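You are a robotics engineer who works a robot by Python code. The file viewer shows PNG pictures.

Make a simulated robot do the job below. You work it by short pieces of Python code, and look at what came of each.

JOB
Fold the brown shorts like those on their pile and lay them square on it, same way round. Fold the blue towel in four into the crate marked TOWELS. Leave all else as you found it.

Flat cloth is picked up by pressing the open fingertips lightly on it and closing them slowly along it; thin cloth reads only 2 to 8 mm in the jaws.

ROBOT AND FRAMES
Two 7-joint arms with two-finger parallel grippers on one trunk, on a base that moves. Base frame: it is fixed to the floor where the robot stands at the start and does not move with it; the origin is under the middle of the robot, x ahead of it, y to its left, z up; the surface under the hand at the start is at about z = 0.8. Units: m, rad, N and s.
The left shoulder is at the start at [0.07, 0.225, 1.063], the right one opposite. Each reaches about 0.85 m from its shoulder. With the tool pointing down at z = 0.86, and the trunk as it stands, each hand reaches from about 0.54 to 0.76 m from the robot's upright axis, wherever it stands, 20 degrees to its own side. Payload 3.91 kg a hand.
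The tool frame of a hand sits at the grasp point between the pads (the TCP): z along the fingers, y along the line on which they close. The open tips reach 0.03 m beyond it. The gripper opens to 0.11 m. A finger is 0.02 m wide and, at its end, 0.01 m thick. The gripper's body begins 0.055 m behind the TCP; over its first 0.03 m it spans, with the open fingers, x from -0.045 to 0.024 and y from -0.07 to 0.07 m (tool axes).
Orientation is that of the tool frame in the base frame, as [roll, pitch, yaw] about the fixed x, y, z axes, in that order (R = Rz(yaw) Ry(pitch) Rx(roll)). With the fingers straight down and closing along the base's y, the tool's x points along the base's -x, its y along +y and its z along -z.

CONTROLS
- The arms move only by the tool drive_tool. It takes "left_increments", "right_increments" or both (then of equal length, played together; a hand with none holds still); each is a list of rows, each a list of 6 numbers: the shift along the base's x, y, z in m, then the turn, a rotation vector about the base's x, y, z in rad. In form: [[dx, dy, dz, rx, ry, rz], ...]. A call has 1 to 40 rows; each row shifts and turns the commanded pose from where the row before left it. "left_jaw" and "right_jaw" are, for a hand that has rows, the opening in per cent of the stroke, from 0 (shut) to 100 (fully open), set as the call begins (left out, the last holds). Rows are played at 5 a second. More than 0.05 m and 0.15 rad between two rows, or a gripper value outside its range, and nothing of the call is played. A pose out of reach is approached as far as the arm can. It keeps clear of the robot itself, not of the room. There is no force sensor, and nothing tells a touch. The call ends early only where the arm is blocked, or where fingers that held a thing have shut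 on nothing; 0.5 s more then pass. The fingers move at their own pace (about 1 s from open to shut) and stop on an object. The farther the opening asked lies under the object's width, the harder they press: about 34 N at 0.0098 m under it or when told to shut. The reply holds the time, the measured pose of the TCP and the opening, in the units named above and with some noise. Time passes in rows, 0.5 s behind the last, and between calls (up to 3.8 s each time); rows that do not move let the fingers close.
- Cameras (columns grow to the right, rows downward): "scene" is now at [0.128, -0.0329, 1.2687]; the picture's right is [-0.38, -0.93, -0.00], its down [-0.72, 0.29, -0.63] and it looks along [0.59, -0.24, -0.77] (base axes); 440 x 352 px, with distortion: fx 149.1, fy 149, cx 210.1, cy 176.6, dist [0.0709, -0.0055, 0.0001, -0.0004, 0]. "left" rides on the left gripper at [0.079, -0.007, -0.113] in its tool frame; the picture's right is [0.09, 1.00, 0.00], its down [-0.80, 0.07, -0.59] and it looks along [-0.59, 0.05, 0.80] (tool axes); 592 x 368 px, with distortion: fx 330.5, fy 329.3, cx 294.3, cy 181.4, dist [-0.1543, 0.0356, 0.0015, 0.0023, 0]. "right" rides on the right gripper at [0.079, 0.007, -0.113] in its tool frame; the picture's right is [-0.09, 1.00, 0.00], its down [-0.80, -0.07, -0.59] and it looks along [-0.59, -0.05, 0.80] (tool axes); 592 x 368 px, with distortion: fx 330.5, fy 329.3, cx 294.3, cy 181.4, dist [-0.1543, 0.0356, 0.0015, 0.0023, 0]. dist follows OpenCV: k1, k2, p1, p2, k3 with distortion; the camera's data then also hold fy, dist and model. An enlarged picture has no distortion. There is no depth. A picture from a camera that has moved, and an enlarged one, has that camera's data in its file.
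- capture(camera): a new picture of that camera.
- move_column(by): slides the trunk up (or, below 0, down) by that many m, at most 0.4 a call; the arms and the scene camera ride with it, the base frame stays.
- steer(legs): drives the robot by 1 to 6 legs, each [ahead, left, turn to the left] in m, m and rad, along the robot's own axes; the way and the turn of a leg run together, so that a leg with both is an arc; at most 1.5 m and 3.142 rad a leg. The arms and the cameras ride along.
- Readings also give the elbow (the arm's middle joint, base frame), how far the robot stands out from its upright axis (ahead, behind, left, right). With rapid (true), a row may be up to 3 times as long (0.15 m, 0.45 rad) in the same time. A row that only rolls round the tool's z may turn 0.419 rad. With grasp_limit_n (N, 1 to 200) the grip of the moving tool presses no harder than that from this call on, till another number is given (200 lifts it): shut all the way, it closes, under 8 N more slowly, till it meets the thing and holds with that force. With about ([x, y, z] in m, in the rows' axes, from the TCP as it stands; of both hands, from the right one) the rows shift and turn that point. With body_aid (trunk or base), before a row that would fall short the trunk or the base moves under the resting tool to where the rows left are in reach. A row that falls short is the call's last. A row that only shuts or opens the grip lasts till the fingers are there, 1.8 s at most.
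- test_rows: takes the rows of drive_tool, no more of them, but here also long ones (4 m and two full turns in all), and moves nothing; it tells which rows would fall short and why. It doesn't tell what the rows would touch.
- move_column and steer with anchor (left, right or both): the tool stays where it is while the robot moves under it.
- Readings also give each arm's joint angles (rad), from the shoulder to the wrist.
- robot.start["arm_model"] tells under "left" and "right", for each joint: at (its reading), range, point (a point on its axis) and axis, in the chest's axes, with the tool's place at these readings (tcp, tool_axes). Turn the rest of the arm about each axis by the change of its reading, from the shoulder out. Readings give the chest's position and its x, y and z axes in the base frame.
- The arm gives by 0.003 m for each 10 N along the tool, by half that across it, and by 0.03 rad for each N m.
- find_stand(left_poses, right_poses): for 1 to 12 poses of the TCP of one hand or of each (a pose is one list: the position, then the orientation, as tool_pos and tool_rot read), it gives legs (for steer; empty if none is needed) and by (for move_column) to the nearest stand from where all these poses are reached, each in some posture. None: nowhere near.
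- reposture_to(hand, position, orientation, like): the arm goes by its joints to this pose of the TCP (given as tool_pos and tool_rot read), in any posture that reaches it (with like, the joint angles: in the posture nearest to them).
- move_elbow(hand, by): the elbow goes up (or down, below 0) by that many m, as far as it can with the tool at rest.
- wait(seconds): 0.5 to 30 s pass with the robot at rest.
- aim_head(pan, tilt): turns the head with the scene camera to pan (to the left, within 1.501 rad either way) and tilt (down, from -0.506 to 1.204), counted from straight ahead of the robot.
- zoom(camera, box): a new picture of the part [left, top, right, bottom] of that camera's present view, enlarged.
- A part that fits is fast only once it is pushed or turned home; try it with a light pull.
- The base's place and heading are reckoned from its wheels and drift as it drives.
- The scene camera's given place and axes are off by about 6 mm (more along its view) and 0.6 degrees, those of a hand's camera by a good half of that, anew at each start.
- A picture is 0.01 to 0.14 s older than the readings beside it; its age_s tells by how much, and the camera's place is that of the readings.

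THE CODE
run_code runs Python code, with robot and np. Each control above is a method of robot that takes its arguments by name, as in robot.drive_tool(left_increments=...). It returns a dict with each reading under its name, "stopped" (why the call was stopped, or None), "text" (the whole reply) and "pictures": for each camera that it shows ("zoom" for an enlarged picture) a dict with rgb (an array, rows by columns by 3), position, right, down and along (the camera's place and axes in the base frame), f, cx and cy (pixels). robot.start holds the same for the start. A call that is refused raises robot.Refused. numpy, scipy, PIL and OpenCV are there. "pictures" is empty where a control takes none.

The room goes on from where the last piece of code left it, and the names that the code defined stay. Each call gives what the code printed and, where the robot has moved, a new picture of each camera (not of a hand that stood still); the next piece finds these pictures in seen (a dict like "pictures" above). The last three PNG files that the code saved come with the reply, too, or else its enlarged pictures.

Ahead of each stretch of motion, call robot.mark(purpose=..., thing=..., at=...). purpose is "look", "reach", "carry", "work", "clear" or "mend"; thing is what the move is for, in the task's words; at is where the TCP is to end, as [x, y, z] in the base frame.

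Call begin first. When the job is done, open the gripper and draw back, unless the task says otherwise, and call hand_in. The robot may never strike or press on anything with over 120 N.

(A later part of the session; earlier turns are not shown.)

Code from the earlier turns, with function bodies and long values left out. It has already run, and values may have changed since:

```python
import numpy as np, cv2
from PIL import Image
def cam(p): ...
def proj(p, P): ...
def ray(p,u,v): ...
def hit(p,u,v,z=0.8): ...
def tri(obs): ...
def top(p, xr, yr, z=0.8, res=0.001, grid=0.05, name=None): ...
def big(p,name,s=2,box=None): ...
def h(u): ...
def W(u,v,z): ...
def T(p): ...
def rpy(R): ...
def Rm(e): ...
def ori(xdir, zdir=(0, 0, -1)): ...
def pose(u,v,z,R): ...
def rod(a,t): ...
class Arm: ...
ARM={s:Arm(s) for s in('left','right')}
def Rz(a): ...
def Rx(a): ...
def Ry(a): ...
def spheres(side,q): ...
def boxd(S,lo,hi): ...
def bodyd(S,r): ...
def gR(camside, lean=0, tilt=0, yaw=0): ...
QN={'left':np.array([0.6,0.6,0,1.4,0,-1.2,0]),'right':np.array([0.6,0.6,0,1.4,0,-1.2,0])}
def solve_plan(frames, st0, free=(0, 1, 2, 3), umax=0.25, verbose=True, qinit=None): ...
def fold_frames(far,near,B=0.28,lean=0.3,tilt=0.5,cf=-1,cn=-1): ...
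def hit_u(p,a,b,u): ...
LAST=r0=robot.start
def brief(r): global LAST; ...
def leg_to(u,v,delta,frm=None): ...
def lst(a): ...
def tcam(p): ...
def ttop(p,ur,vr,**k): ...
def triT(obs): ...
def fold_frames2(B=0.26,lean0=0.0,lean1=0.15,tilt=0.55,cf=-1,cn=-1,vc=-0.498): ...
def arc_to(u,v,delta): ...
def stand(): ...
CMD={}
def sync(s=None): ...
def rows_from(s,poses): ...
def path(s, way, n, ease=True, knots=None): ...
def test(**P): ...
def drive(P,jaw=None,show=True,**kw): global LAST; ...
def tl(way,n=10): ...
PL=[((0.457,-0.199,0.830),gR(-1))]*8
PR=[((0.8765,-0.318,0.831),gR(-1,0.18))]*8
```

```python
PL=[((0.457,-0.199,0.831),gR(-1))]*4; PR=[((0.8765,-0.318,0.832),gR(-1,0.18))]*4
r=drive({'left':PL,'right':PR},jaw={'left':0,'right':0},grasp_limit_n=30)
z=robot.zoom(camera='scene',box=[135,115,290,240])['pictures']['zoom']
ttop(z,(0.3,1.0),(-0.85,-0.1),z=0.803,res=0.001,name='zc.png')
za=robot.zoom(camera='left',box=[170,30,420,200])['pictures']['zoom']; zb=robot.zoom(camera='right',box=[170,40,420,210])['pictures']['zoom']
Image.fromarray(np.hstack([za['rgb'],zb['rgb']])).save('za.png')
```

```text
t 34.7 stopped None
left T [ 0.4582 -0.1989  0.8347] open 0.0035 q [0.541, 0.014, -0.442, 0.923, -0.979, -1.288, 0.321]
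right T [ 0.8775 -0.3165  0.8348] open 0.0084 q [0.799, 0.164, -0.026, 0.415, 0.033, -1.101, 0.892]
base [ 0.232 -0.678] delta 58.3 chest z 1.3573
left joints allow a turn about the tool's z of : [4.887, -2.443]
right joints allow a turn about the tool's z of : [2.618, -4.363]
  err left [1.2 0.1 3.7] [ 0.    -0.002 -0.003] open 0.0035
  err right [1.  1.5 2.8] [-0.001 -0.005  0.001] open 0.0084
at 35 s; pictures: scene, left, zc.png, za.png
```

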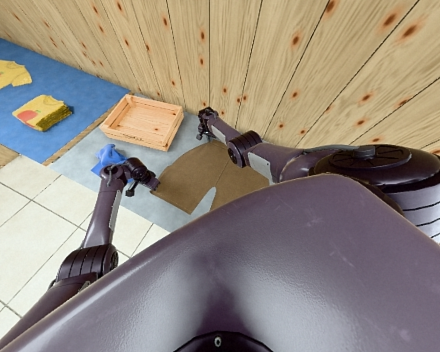

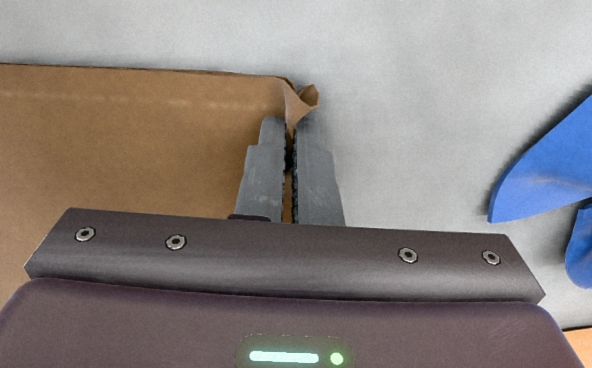

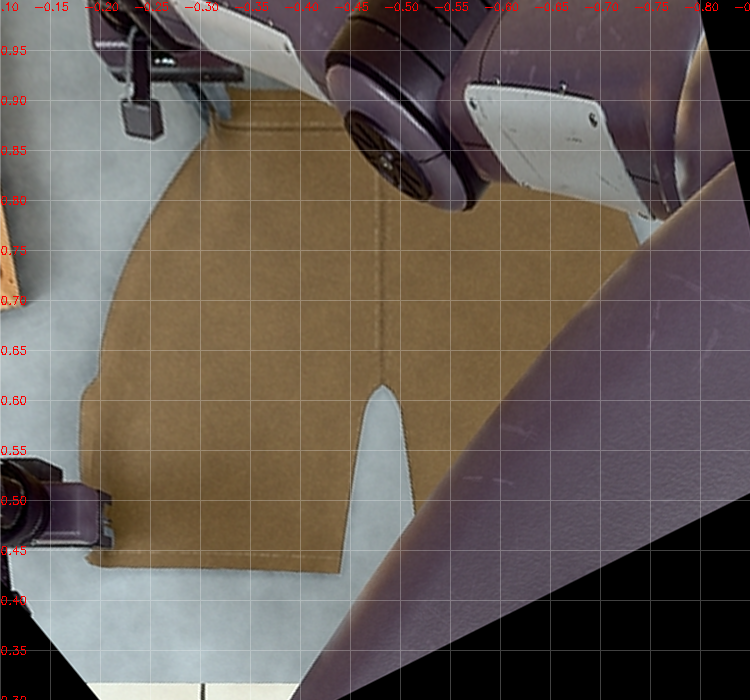

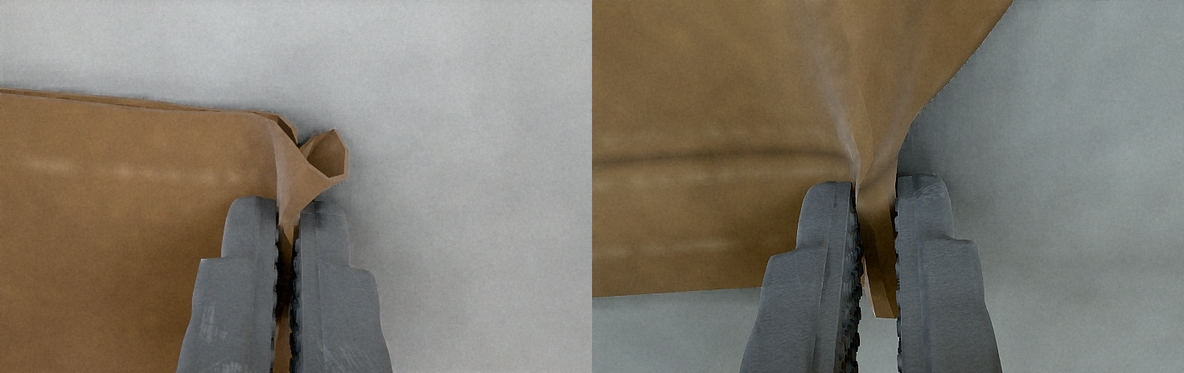

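```python
def tip(u,v,z,R): return (np.array([u,v,z])-0.03*R[:,2],R)
vc=-0.483; B=0.26
def fold_paths(hn=0.145,dvn=0.15,tl_=0.6,tr=0.5,B=0.26):
    Lw=[tip(0.457,vc+0.25,0.80+0.065,gR(-1,0,tl_*0.45)),tip(0.457,vc+dvn,0.80+hn,gR(-1,0,tl_))]
    Rw=[tip(0.882,vc+0.152,0.80+0.04,gR(-1,0.18,tr*0.4)),tip(0.882,vc+0.125,0.80+0.088,gR(-1,0.15,tr))]
    PL=path('left',Lw,12,knots=[0,0.42,1]); PR=path('right',Rw,12,knots=[0,0.42,1])
    sv=dict(CMD); CMD['left']=PL[-1]; CMD['right']=PR[-1]
    PL2=path('left',[tip(0.457,vc+B-0.21,0.80+hn*0.75,gR(-1,0,tl_)),tip(0.457,vc+B-0.28,0.815,gR(-1,0,tl_))],10)
    PR2=path('right',[tip(0.882,vc+B-0.165,0.815,gR(-1,0.1,tr+0.1))],10)
    CMD.update(sv)
    return PL,PR,PL2,PR2
for hn,tl_ in ((0.145,0.6),(0.17,0.6),(0.17,0.7),(0.13,0.55)):
    PL,PR,PL2,PR2=fold_paths(hn=hn,tl_=tl_); print(hn,tl_)
    test(left=PL+PL2,right=PR+PR2)
```

```text
0.145 0.6
TEST: left hand would fall short: row 14, 15, 16, 17, 18, 19, 20, 21, 22 (row 14: the arm would meet the robot's body; short by 0.019 m and 0.0 rad; another posture of the arm reaches the last pose; with body_aid the robot looks for a place from which the rows are in reach)
0.17 0.6
TEST: left hand would fall short: row 14, 15, 16, 17, 18, 19, 20, 21, 22 (row 14: the arm would meet the robot's body; short by 0.022 m and 0.0 rad; another posture of the arm reaches the last pose; with body_aid the robot looks for a place from which the rows are in reach)
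0.17 0.7
TEST: left hand would fall short: row 12, 13, 14, 15, 16, 17, 18, 19, 20, 21, 22 (row 12: the arm would meet the robot's body; short by 0.015 m and 0.035 rad; the last pose is in reach with the trunk moved by -0.05 m; with body_aid the robot looks for a place from which the rows are in reach)
0.13 0.55
TEST: left hand would fall short: row 18, 19, 20, 21 (row 18: the arm would meet the other arm; short by 0.025 m and 0.0 rad; another posture of the arm reaches the last pose; with body_aid the robot looks for a place from which the rows are in reach)
at 35 s; pictures: scene
```

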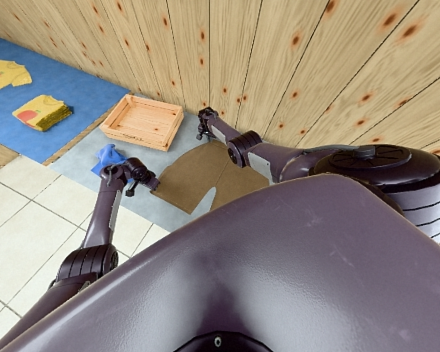

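```python
def fold_paths(hn=0.13,dvn=0.16,tl_=0.55,tl2=0.55,tr=0.5,tr2=0.6,B=0.28,hf=0.075,lean2=0.1,yawr=0):
    Lw=[tip(0.457,vc+0.252,0.80+0.06,gR(-1,0,tl_*0.45)),tip(0.457,vc+dvn,0.80+hn,gR(-1,0,tl_))]
    Rw=[tip(0.882,vc+0.156,0.80+0.034,gR(-1,0.18,tr*0.4)),tip(0.882,vc+B/2,0.80+hf,gR(-1,0.15,tr))]
    PL=path('left',Lw,12,knots=[0,0.42,1]); PR=path('right',Rw,12,knots=[0,0.42,1])
    sv=dict(CMD); CMD['left']=PL[-1]; CMD['right']=PR[-1]
    PL2=path('left',[tip(0.457,vc+B-0.22,0.80+hn*0.7,gR(-1,0,(tl_+tl2)/2)),tip(0.457,vc+B-0.282,0.815,gR(-1,0,tl2))],10)
    PR2=path('right',[tip(0.882,vc+B-0.165,0.815,gR(-1,lean2,tr2))],10)
    CMD.update(sv)
    return PL,PR,PL2,PR2
for kw in (dict(),dict(hn=0.14),dict(tr=0.35,tr2=0.45),dict(hn=0.14,tr=0.35,tr2=0.45),dict(tl2=0.45),dict(B=0.3,hf=0.06,dvn=0.17),dict(B=0.3,hf=0.06,dvn=0.17,hn=0.145),dict(lean2=0.3)):
    PL,PR,PL2,PR2=fold_paths(**kw); print(kw)
    test(left=PL+PL2,right=PR+PR2)
```

```text
{}
TEST: every row is in reach
{'hn': 0.14}
TEST: left hand would fall short: row 15, 16, 17, 18, 19, 20, 21, 22 (row 15: the arm would meet the robot's body; short by 0.007 m and 0.0 rad; another posture of the arm reaches the last pose; with body_aid the robot looks for a place from which the rows are in reach)
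{'tr': 0.35, 'tr2': 0.45}
TEST: every row is in reach
{'hn': 0.14, 'tr': 0.35, 'tr2': 0.45}
TEST: left hand would fall short: row 15, 16, 17, 18, 19, 20, 21, 22 (row 15: the arm would meet the robot's body; short by 0.007 m and 0.0 rad; another posture of the arm reaches the last pose; with body_aid the robot looks for a place from which the rows are in reach)
{'tl2': 0.45}
TEST: every row is in reach
{'B': 0.3, 'hf': 0.06, 'dvn': 0.17}
TEST: every row is in reach
{'B': 0.3, 'hf': 0.06, 'dvn': 0.17, 'hn': 0.145}
TEST: left hand would fall short: row 16, 17, 18, 19, 20, 21, 22 (row 16: the arm would meet the robot's body; short by 0.02 m and 0.0 rad; another posture of the arm reaches the last pose; with body_aid the robot looks for a place from which the rows are in reach)
{'lean2': 0.3}
TEST: left hand would fall short: row 19, 20, 21, 22 (row 19: the arm would meet the other arm; short by 0.006 m and 0.0 rad; another posture of the arm reaches the last pose; with body_aid the robot looks for a place from which the rows are in reach)
at 35 s; pictures: scene
```

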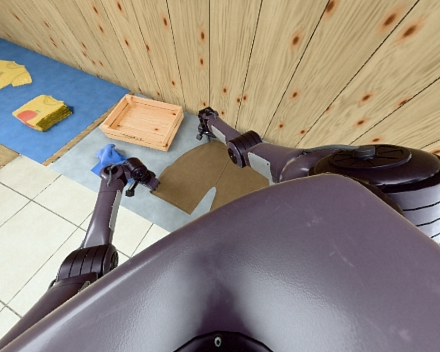

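```python
def loc(p,R,st=None):
    st=stand() if st is None else st
    Rb=Rz(st[2]); c=np.array([st[0],st[1],1.067+st[3]])
    return Rb.T@(np.array(p)-c),Rb.T@R
def family(s,p,R,st=None,n=40,seed=0):
    rng=np.random.default_rng(seed); out=[]
    pl,Rl=loc(p,R,st)
    for k in range(n):
        q0=QN[s]+rng.normal(0,1,7)*np.array([0.6,0.7,0.8,0.4,0.6,0.5,1.0]); q0=np.clip(q0,ARM[s].lim[:,0]+.1,ARM[s].lim[:,1]-.1)
        q,e=ARM[s].ik(pl,Rl,q0)
        if e<1e-3:
            x,Rr,S,r=spheres(s,q); bd=bodyd(S,r); bd[0]=1
            out.append((S[2,2],q,bd.min()))
    out.sort(key=lambda a:a[0]); return out
def showfam(s,p,R,st=None,k=5):
    f=family(s,p,R,st)
    for i in (np.unique(np.linspace(0,len(f)-1,k).astype(int)) if f else []): print('   elbow z %.3f'%f[i][0],f[i][1].round(2),'clear %.3f'%f[i][2])
    if not f: print('   none')
for w in (CMD['left'],tip(0.457,vc+0.16,0.93,gR(-1,0,0.55)),tip(0.457,vc+0.16,1.02,gR(-1,0,0.55)),tip(0.457,vc+0.10,1.0,gR(-1,0,0.55)),tip(0.457,vc-0.002,0.815,gR(-1,0,0.55))):
    print(w[0].round(3)); showfam('left',*w)
```

```text
[ 0.457 -0.199  0.831]
   elbow z -0.277 [ 0.34 -0.12 -0.33  1.09  0.01 -1.46 -0.67] clear -0.002
   elbow z -0.276 [ 0.36 -0.1  -0.32  1.09 -0.22 -1.46 -0.46] clear 0.005
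   elbow z -0.271 [ 0.36 -0.21 -0.33  1.04  0.54 -1.43 -1.17] clear -0.018
   elbow z -0.251 [ 0.54  0.01 -0.44  0.91 -0.96 -1.29  0.3 ] clear 0.042
   elbow z -0.158 [ 1.02  0.13 -1.49  0.8  -1.18 -0.38  1.12] clear 0.101
[ 0.457 -0.339  0.956]
   elbow z -0.290 [ 0.27  0.01 -0.83  1.66 -1.15 -1.94  0.91] clear 0.018
   elbow z -0.284 [ 0.33  0.11 -0.96  1.72 -0.82 -1.87  0.71] clear 0.040
   elbow z -0.272 [ 0.42  0.21 -1.15  1.77 -0.33 -1.82  0.4 ] clear 0.064
   elbow z -0.262 [ 0.49  0.24 -1.28  1.78  0.   -1.81  0.19] clear 0.073
   elbow z -0.209 [ 0.83  0.15 -1.8   1.65  1.22 -1.96 -0.57] clear 0.083
[ 0.457 -0.339  1.046]
   none
[ 0.457 -0.399  1.026]
   none
[ 0.457 -0.501  0.841]
   elbow z -0.280 [ 0.38 -0.06 -1.52  1.37 -0.69 -1.74  1.15] clear 0.001
   elbow z -0.279 [ 0.4  -0.04 -1.56  1.39 -0.53 -1.73  1.02] clear 0.006
   elbow z -0.278 [ 0.42 -0.02 -1.64  1.42 -0.23 -1.73  0.79] clear 0.011
   elbow z -0.275 [ 0.44 -0.02 -1.73  1.43  0.1  -1.73  0.55] clear 0.013
   elbow z -0.269 [ 0.49 -0.11 -1.95  1.31  0.94 -1.76 -0.1 ] clear -0.003
at 35 s; pictures: none, as the robot has not moved
```

```python
PL,PR,PL2,PR2=fold_paths()
robot.mark(purpose='work',thing='brown shorts',at=lst(W(*PL[-1][0])))
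r=drive({'left':PL,'right':PR})
z=robot.zoom(camera='scene',box=[120,100,300,244])['pictures']['zoom']; big(z,'za.png',2)
```

```text
t 38.6 stopped None
left T [ 0.4577 -0.3392  0.956 ] open 0.0035 q [0.316, 0.103, -0.939, 1.717, -0.899, -1.874, 0.768]
right T [ 0.8773 -0.3573  0.9011] open 0.0058 q [0.412, -0.028, 0.648, 1.23, -0.361, -1.192, 0.77]
base [ 0.232 -0.678] delta 58.3 chest z 1.3572
left joints allow a turn about the tool's z of : [0.0, -3.665]
right joints allow a turn about the tool's z of : [4.887, -6.283]
  err left [ 0.7 -0.5  0.4] [ 0.002 -0.002 -0.001] open 0.0035
  err right [-0.2 -0.1  0.1] [-0.006  0.003  0.001] open 0.0058
at 39 s; pictures: scene, right, left, za.png
```

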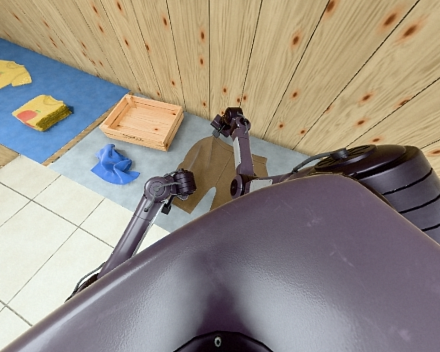

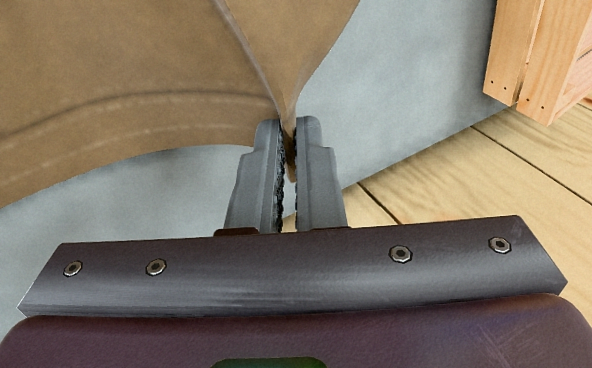

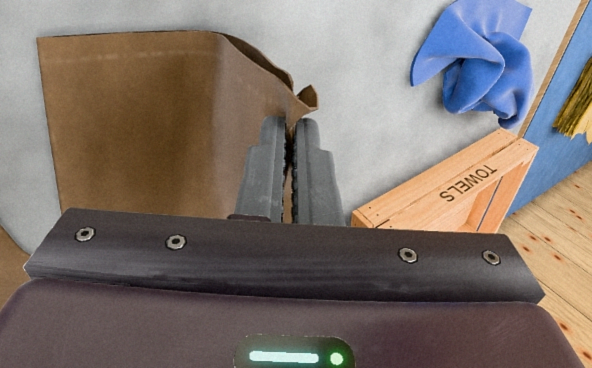

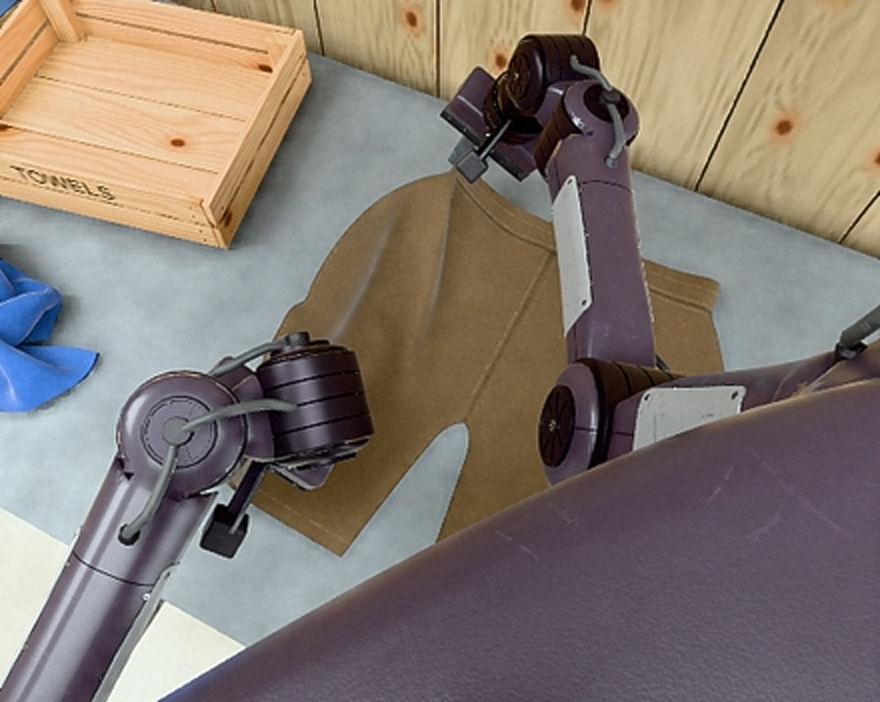

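```python
robot.mark(purpose='work',thing='brown shorts',at=lst(W(0.457,-0.619,1.0)))
r=robot.move_column(by=0.045,anchor='right'); brief(r)
st=stand(); b=LAST['robot x, y, heading']; bt=T([b[0],b[1],0])
d,a=leg_to(bt[0],bt[1]-0.28,np.degrees(st[2]))
r=robot.steer(legs=[[float(d[0]),float(d[1]),0.0]]); brief(r); sync()
```

```text
t 40.1 stopped None
left T [ 0.4573 -0.3387  1.0007] open 0.0035 q [0.307, 0.093, -0.922, 1.71, -0.944, -1.881, 0.796]
right T [ 0.878  -0.3564  0.9012] open 0.0058 q [0.412, 0.012, 0.628, 1.077, -0.337, -1.058, 0.747]
base [ 0.232 -0.678] delta 58.3 chest z 1.4022
t 42.7 stopped None
left T [ 0.4482 -0.6196  1.0012] open 0.0035 q [0.307, 0.091, -0.922, 1.71, -0.944, -1.883, 0.796]
right T [ 0.8686 -0.6354  0.9014] open 0.0058 q [0.408, 0.009, 0.635, 1.08, -0.342, -1.052, 0.745]
base [ 0.224 -0.959] delta 58.7 chest z 1.4023
at 43 s; pictures: scene, right, left
```

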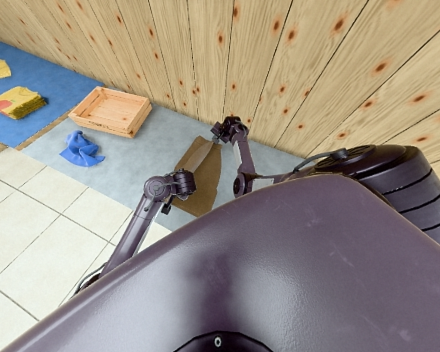

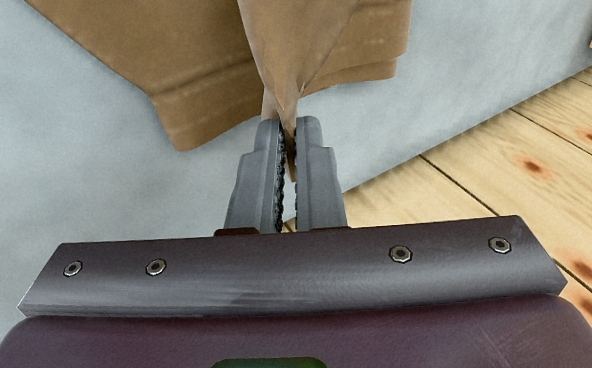

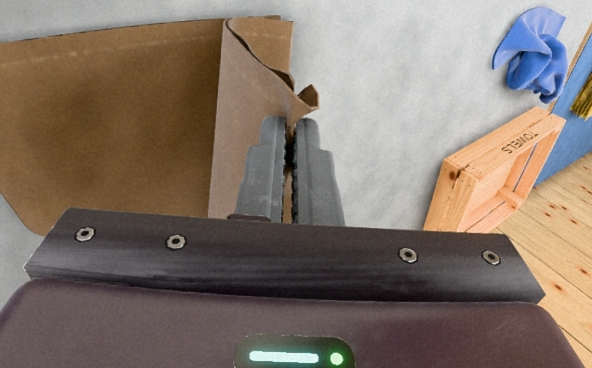

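```python
S6=seen
z=robot.zoom(camera='scene',box=[150,110,280,230])['pictures']['zoom']; big(z,'za.png',2)
a=ttop(S6['left'],(0.36,0.98),(-0.86,-0.4),z=0.803,res=0.001)
b=ttop(S6['right'],(0.36,0.98),(-0.86,-0.4),z=0.805,res=0.001)
c=ttop(z,(0.36,0.98),(-0.86,-0.4),z=0.805,res=0.001)
Image.fromarray(np.hstack([a,b,c])).save('zb.png')
```

```text
at 44 s; pictures: za.png, zb.png
```

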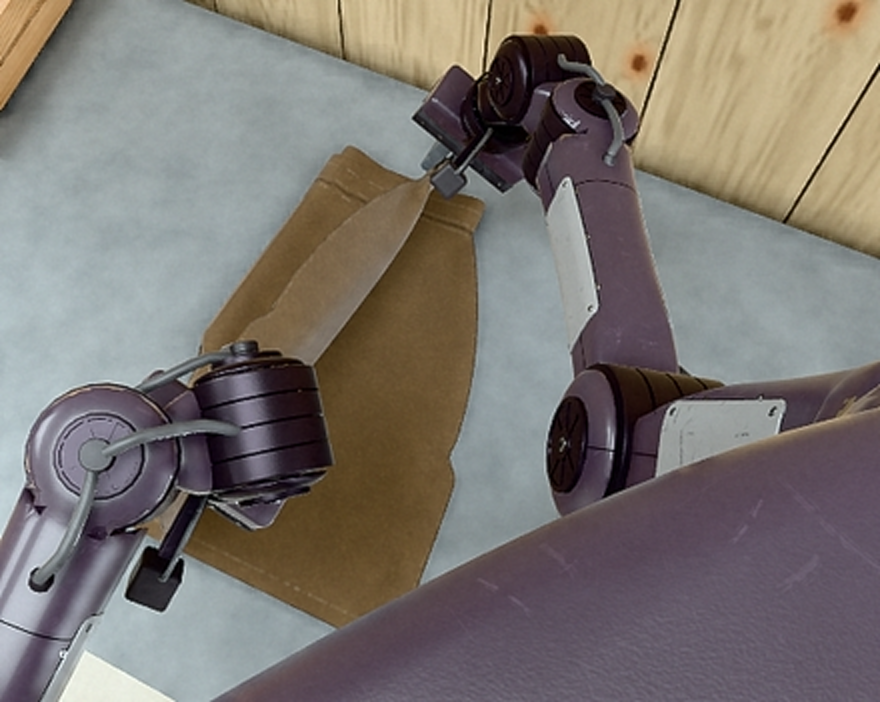

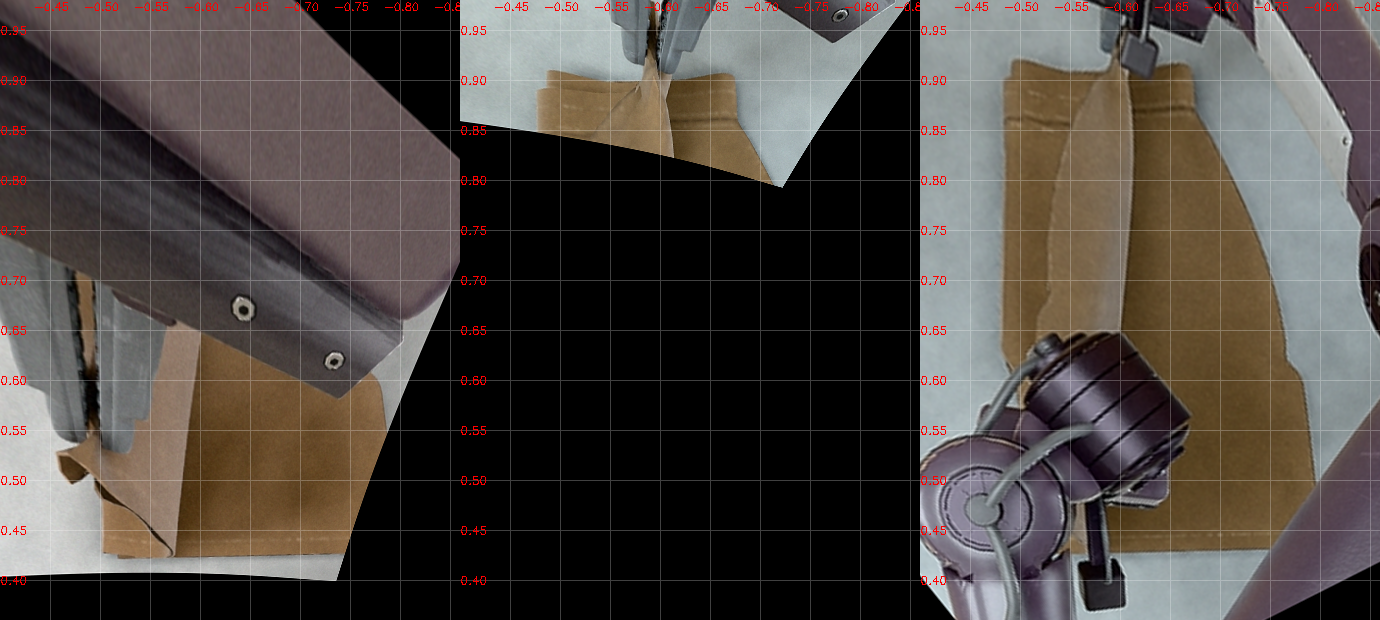

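```python
def lay(tl2,tr2,lean=0.1):
    PL=path('left',[tip(0.452,-0.70,0.80+0.11,gR(-1,0,(0.55+tl2)/2)),tip(0.455,-0.762,0.822,gR(-1,0,tl2))],14,knots=[0,0.52,1])
    PR=path('right',[tip(0.879,-0.632,0.80+0.052,gR(-1,0.12,(0.5+tr2)/2)),tip(0.882,-0.641,0.826,gR(-1,lean,tr2))],14,knots=[0,0.52,1])
    return PL,PR
for tl2,tr2 in ((0.8,0.8),(0.7,0.8),(0.6,0.8),(0.55,0.6)):
    PL,PR=lay(tl2,tr2); print(tl2,tr2)
    wl=[(PL[-1][0]+np.array([0,-0.035,0.02]),PL[-1][1])]; wr=[(PR[-1][0]+np.array([0,-0.035,0.02]),PR[-1][1])]
    test(left=PL+wl,right=PR+wr)
```

```text
0.8 0.8
TEST: left hand would fall short: row 12, 13, 14, 15 (row 12: the arm would meet the robot's body; short by 0.015 m and 0.017 rad; no clear posture reaches the last pose from here; it does with the base -0.071 m ahead and -0.071 to the left; it does with the tool turned by [-0.209, -0.07, -0.14] rad about the base axes; with body_aid the robot looks for a place from which the rows are in reach)
0.7 0.8
TEST: left hand would fall short: row 13, 14, 15 (row 13: the arm would meet the robot's body; short by 0.01 m and 0.0 rad; no clear posture reaches the last pose from here; it does with the base -0.071 m ahead and -0.071 to the left; it does with the tool turned by [-0.244, 0.07, 0.0] rad about the base axes; with body_aid the robot looks for a place from which the rows are in reach)
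0.6 0.8
TEST: left hand would fall short: row 15 (row 15: the arm would meet the robot's body; short by 0.038 m and 0.0 rad; the last pose is in reach with the trunk moved by -0.05 m; with body_aid the robot looks for a place from which the rows are in reach)
0.55 0.6
TEST: left hand would fall short: row 15 (row 15: the arm would meet the robot's body; short by 0.015 m and 0.0 rad; another posture of the arm reaches the last pose; with body_aid the robot looks for a place from which the rows are in reach)
at 44 s; pictures: scene
```

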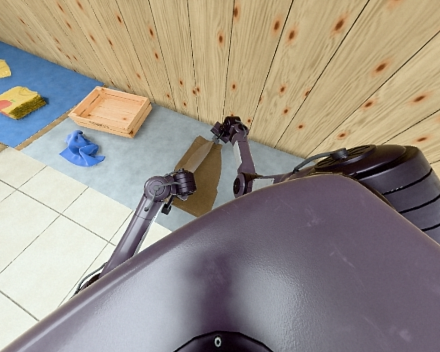

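```python
PL,PR=lay(0.58,0.75)
robot.mark(purpose='work',thing='brown shorts',at=lst(W(*PL[-1][0])))
r=drive({'left':PL,'right':PR})
z=robot.zoom(camera='scene',box=[150,110,280,230])['pictures']['zoom']; big(z,'za.png',2)
```

```text
t 47.2 stopped None
left T [ 0.4548 -0.777   0.8469] open 0.0035 q [0.447, -0.093, -1.676, 1.227, -0.473, -1.614, 1.061]
right T [ 0.8781 -0.6612  0.8476] open 0.0058 q [0.464, 0.096, 0.956, 0.745, -0.618, -0.812, 0.621]
base [ 0.224 -0.959] delta 58.7 chest z 1.4019
left joints allow a turn about the tool's z of : [0.175, -2.094]
right joints allow a turn about the tool's z of : [4.712, -6.283]
  err left [-0.2  1.4 -0.2] [-0.003  0.    -0.003] open 0.0035
  err right [-0.9  0.2 -0.2] [-0.004 -0.002  0.   ] open 0.0058
at 47 s; pictures: scene, right, left, za.png
```

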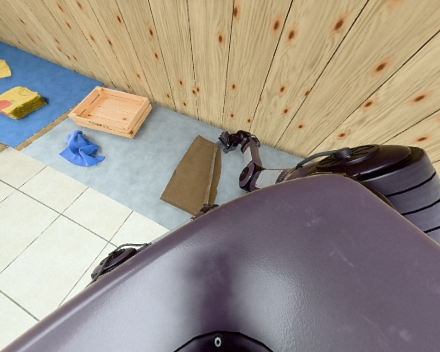

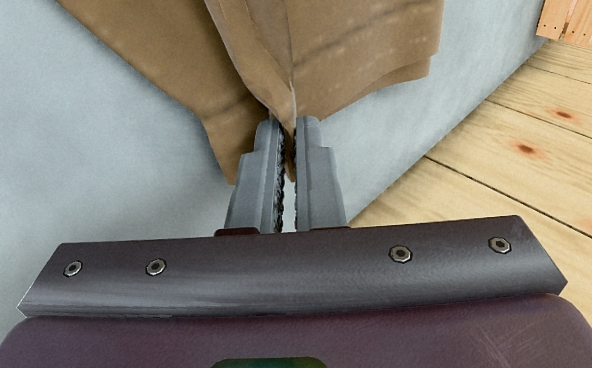

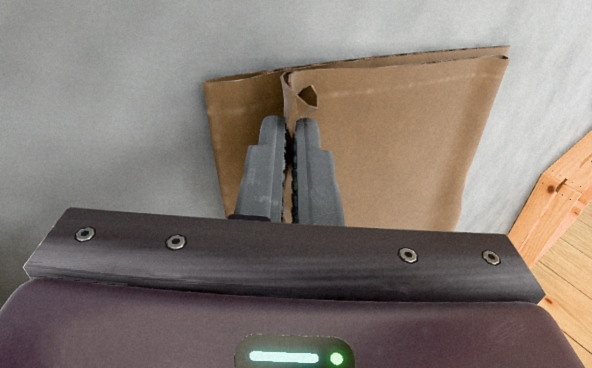

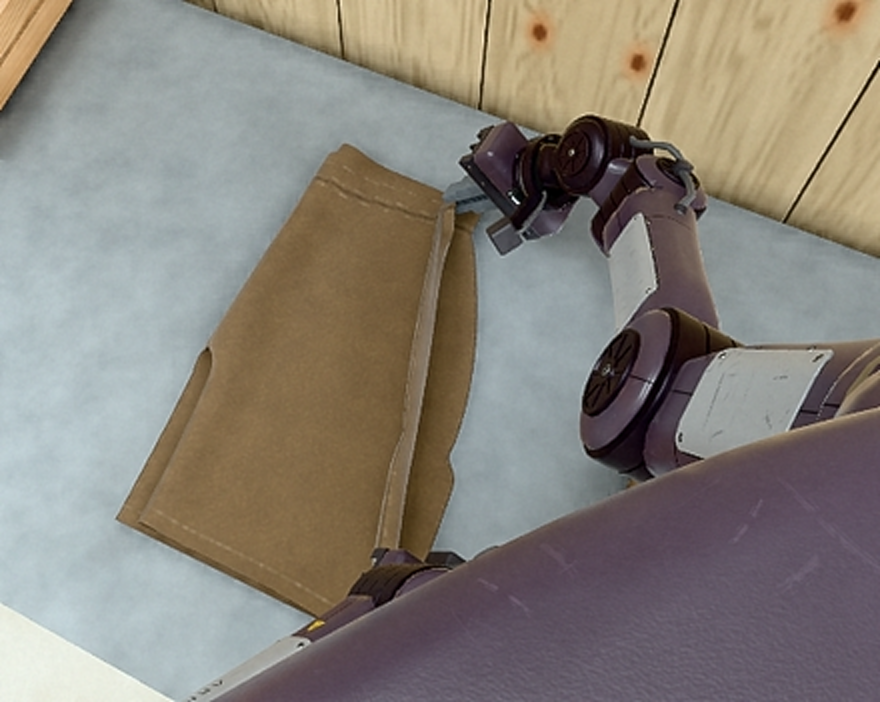

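```python
S7=seen
a=ttop(S7['left'],(0.36,0.98),(-0.86,-0.4),z=0.806,res=0.001)
b=ttop(S7['right'],(0.36,0.98),(-0.86,-0.4),z=0.808,res=0.001)
c=ttop(z,(0.36,0.98),(-0.86,-0.4),z=0.806,res=0.001)
Image.fromarray(np.hstack([a,b,c])).save('zb.png')
za=robot.zoom(camera='left',box=[190,20,530,230])['pictures']['zoom']; zb=robot.zoom(camera='right',box=[150,0,460,200])['pictures']['zoom']
big(za,'za.png',2); big(zb,'zc.png',2)
```

```text
at 47 s; pictures: zb.png, za.png, zc.png
```

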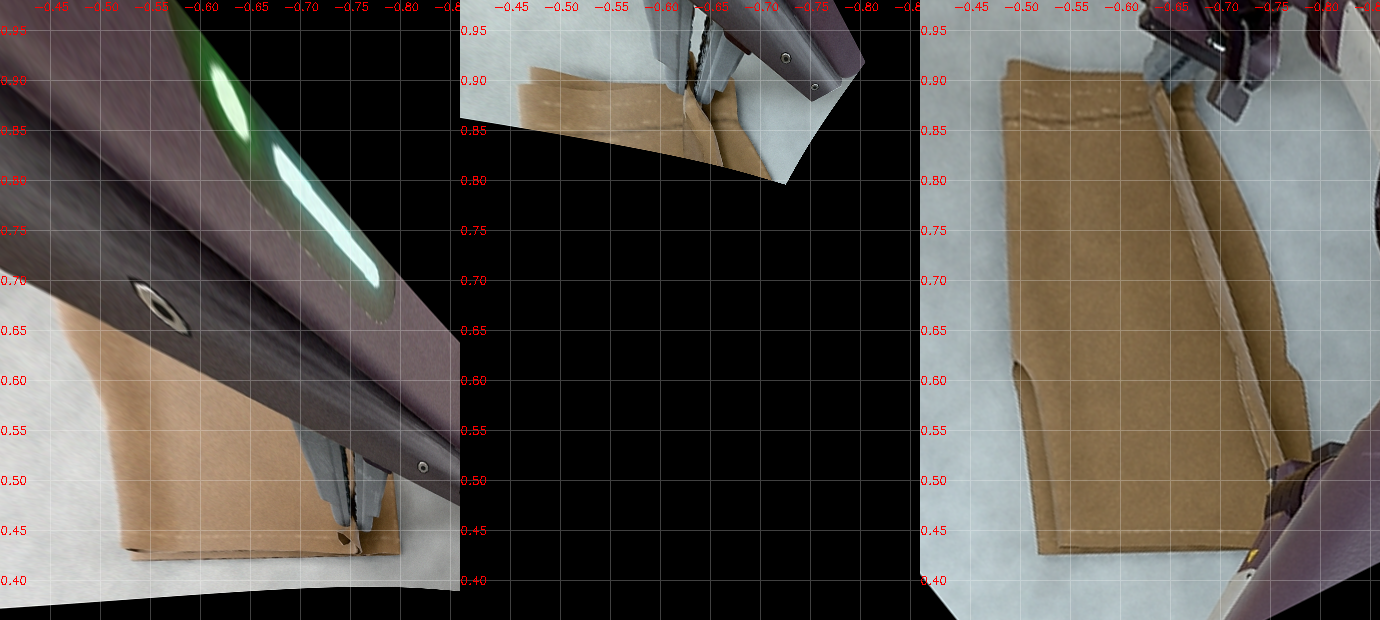

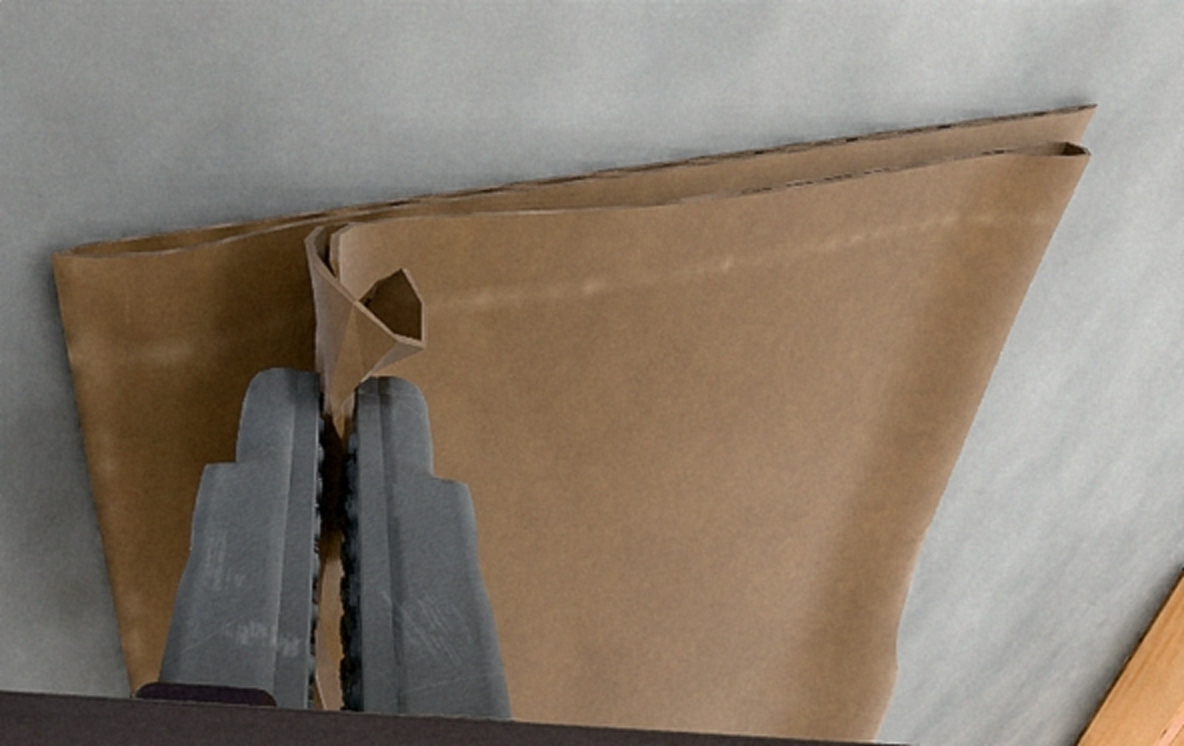

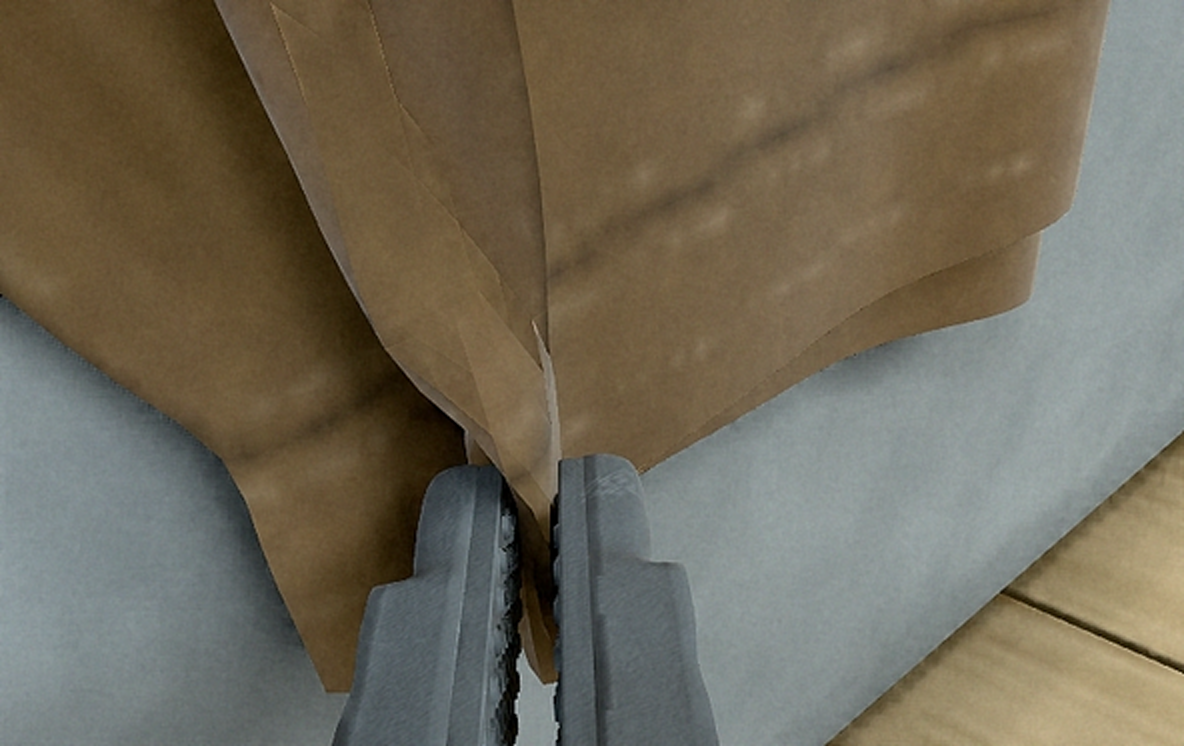

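```python
hold=lambda s,n:[CMD[s]]*n
PL=hold('left',3)+path('left',[tip(0.455,-0.80,0.821,gR(-1,0,0.36)),tip(0.455,-0.835,0.826,gR(-1,0,0.15)),tip(0.46,-0.85,0.86,gR(-1,0,0.0))],10,knots=[0,0.4,0.72,1])
PR=hold('right',3)+path('right',[tip(0.882,-0.675,0.827,gR(-1,0.1,0.66)),tip(0.88,-0.71,0.83,gR(-1,0.1,0.5)),tip(0.87,-0.74,0.87,gR(-1,0.1,0.3))],10,knots=[0,0.4,0.72,1])
t=test(left=PL,right=PR)
if 'every row' in t['text']:
    robot.mark(purpose='clear',thing='brown shorts',at=lst(W(*PL[-1][0])))
    r=drive({'left':PL,'right':PR},jaw={'left':0.025,'right':0.025})
    z=robot.zoom(camera='scene',box=[150,110,280,230])['pictures']['zoom']; big(z,'za.png',2)
```

```text
TEST: every row is in reach
t 50.9 stopped None
left T [ 0.46   -0.849   0.8897] open 0.0246 q [0.052, -0.08, -1.079, 1.463, -0.716, -1.552, 0.775]
right T [ 0.8666 -0.7482  0.8985] open 0.0246 q [0.253, 0.052, 0.702, 1.288, -0.471, -1.293, 0.799]
base [ 0.224 -0.959] delta 58.7 chest z 1.4019
left joints allow a turn about the tool's z of : [0.698, -3.142]
right joints allow a turn about the tool's z of : [0.524, -5.411]
  err left [ 0.   1.  -0.3] [-0.006  0.    -0.003] open 0.0246
  err right [-0.4  0.7 -0. ] [-0.005  0.002 -0.004] open 0.0246
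at 51 s; pictures: scene, right, left, za.png
```

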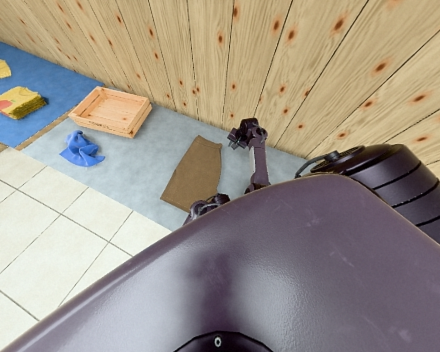

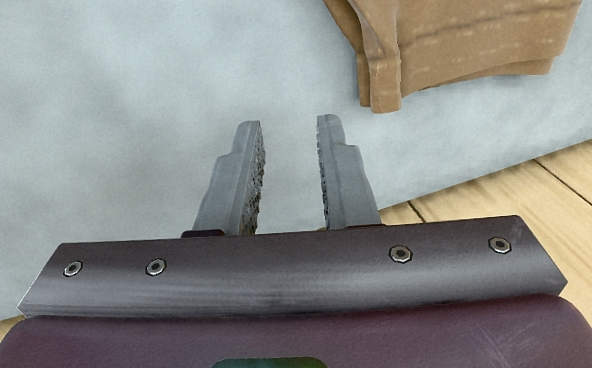

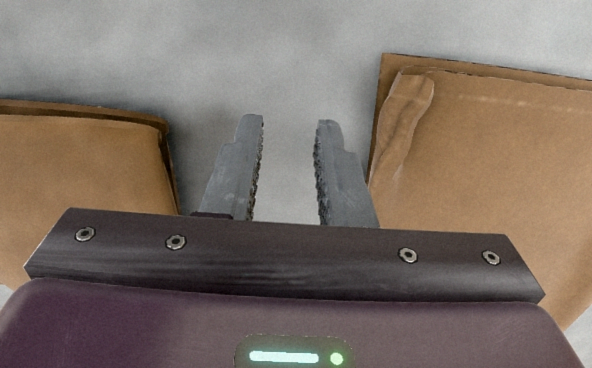

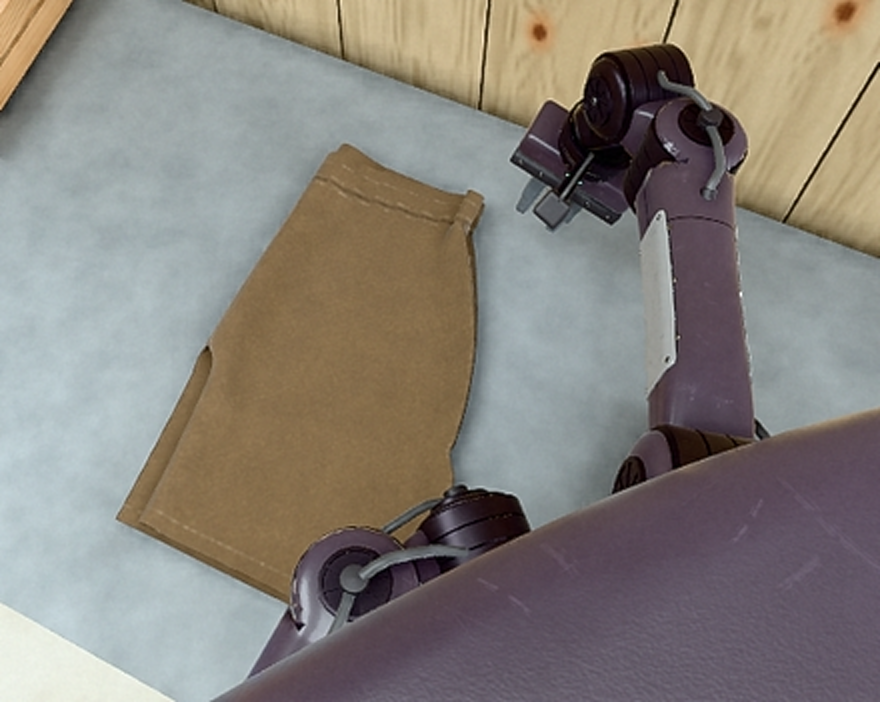

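```python
S8=seen
za=robot.zoom(camera='left',box=[330,30,560,220])['pictures']['zoom']; zb=robot.zoom(camera='right',box=[310,0,592,150])['pictures']['zoom']
big(za,'za.png',1.5); big(zb,'zc.png',1.5)
a=ttop(S8['left'],(0.36,0.98),(-1.06,-0.5),z=0.808,res=0.001)
c=ttop(z,(0.36,0.98),(-0.86,-0.4),z=0.808,res=0.001)
Image.fromarray(np.hstack([c,a])).save('zb.png')
```

```text
at 51 s; pictures: za.png, zc.png, zb.png
```

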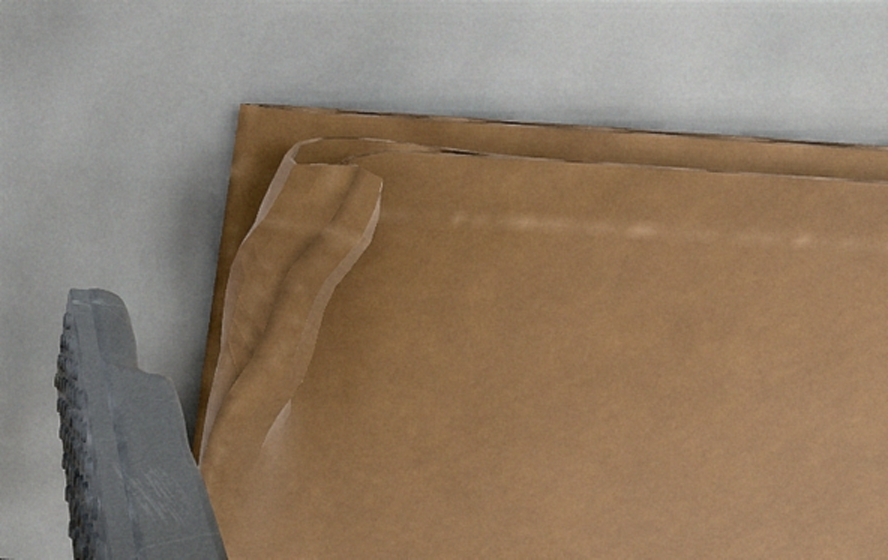

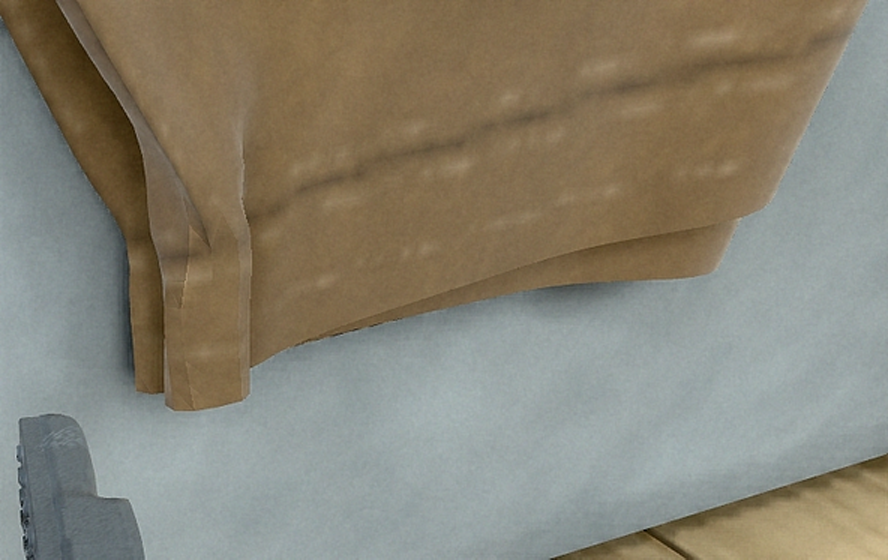

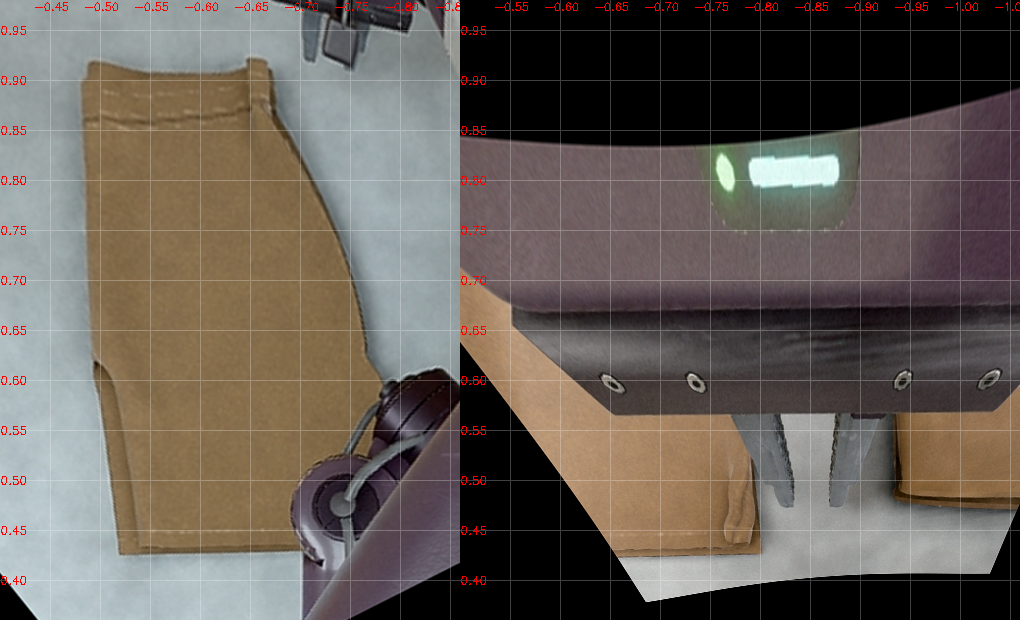

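```python
PL=path('left',[tip(0.452,-0.77,0.85,gR(-1)),tip(0.448,-0.732,0.83,gR(-1)),tip(0.448,-0.728,0.809,gR(-1))],9)
PR=path('right',[tip(0.885,-0.65,0.855,gR(-1,0.1,0.1)),tip(0.886,-0.612,0.832,gR(-1,0.05)),tip(0.886,-0.608,0.811,gR(-1,0.05))],9)
t=test(left=PL+[tip(0.448,-0.84,0.809,gR(-1))],right=PR+[tip(0.886,-0.72,0.811,gR(-1,0.05))])
if 'every row' in t['text']:
    robot.mark(purpose='mend',thing='brown shorts',at=lst(W(*PL[-1][0])))
    r=drive({'left':PL,'right':PR})
```

```text
TEST: right hand would fall short: row 7, 8, 9, 10 (row 7: the arm is stretched; short by 0.004 m and 0.0 rad; another posture of the arm reaches the last pose; with body_aid the robot looks for a place from which the rows are in reach)
at 51 s; pictures: scene
```

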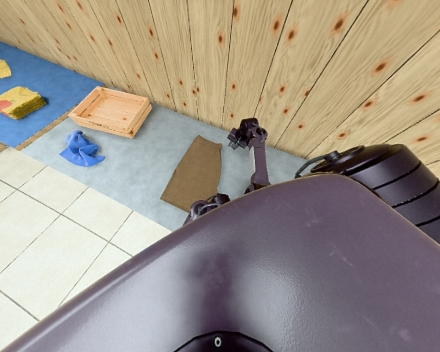

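```python
Rr=gR(-1,0.25,0.15)
PR=path('right',[tip(0.885,-0.66,0.856,Rr),tip(0.887,-0.626,0.836,Rr),tip(0.887,-0.622,0.814,Rr)],9)
t=test(left=PL+[tip(0.448,-0.84,0.809,gR(-1))],right=PR+[tip(0.887,-0.72,0.814,Rr)])
if 'every row' in t['text']:
    robot.mark(purpose='mend',thing='brown shorts',at=lst(W(*PL[-1][0])))
    r=drive({'left':PL,'right':PR},jaw={'right':0.0})
```

```text
TEST: every row is in reach
t 53.2 stopped None
left T [ 0.4481 -0.7277  0.8395] open 0.0246 q [0.155, 0.023, -0.892, 1.34, -0.744, -1.367, 0.595]
right T [ 0.8796 -0.6262  0.8423] open 0.0 q [0.581, 0.195, 0.08, 0.627, -0.037, -0.944, 0.913]
base [ 0.224 -0.959] delta 58.7 chest z 1.4019
left joints allow a turn about the tool's z of : [5.236, -2.793]
right joints allow a turn about the tool's z of : [4.712, -6.283]
  err left [0.1 0.3 0.5] [-0.006  0.    -0.003] open 0.0246
  err right [ 0.   0.2 -0.4] [-0.001 -0.003 -0.002] open 0.0
at 53 s; pictures: scene, right, left
```

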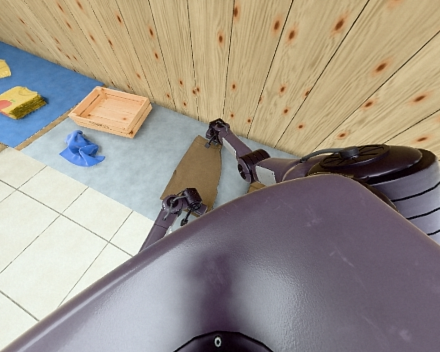

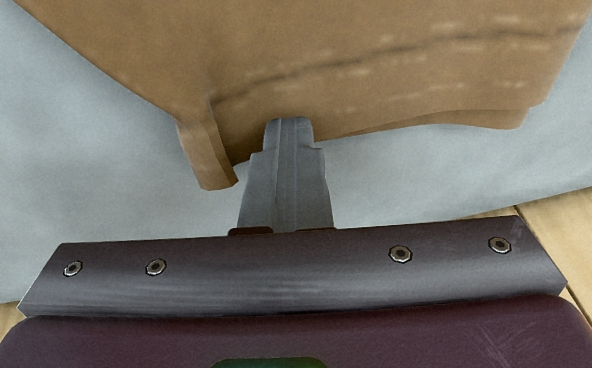

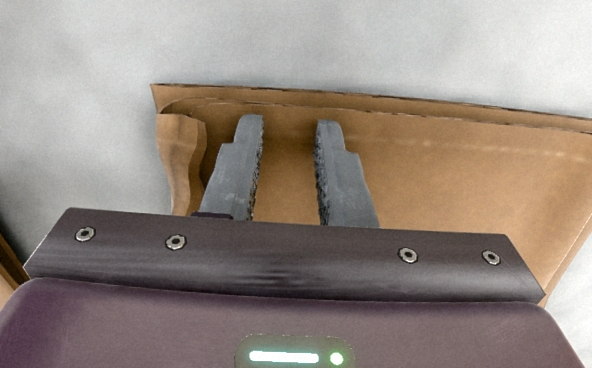

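```python
PL=path('left',[tip(0.448,-0.80,0.809,gR(-1)),tip(0.448,-0.825,0.812,gR(-1)),tip(0.452,-0.845,0.85,gR(-1))],14,knots=[0,0.6,0.78,1])
PR=path('right',[tip(0.887,-0.68,0.814,Rr),tip(0.887,-0.70,0.817,Rr),tip(0.875,-0.725,0.86,Rr)],14,knots=[0,0.6,0.78,1])
robot.mark(purpose='mend',thing='brown shorts',at=lst(W(*PL[-1][0])))
r=drive({'left':PL,'right':PR})
z=robot.zoom(camera='scene',box=[150,110,280,230])['pictures']['zoom']; big(z,'za.png',2)
```

```text
t 56.4 stopped None
left T [ 0.4521 -0.8436  0.8804] open 0.0246 q [0.047, -0.042, -1.093, 1.478, -0.634, -1.525, 0.703]
right T [ 0.8671 -0.729   0.8881] open 0.0 q [0.178, 0.183, 0.321, 1.279, -0.194, -1.208, 0.897]
base [ 0.224 -0.959] delta 58.7 chest z 1.4019
left joints allow a turn about the tool's z of : [1.222, -3.142]
right joints allow a turn about the tool's z of : [1.571, -6.283]
  err left [0.1 1.4 0.4] [-0.006  0.    -0.003] open 0.0246
  err right [-0.4  0.3 -0.6] [ 0.001 -0.003 -0.001] open 0.0
at 56 s; pictures: scene, right, left, za.png
```

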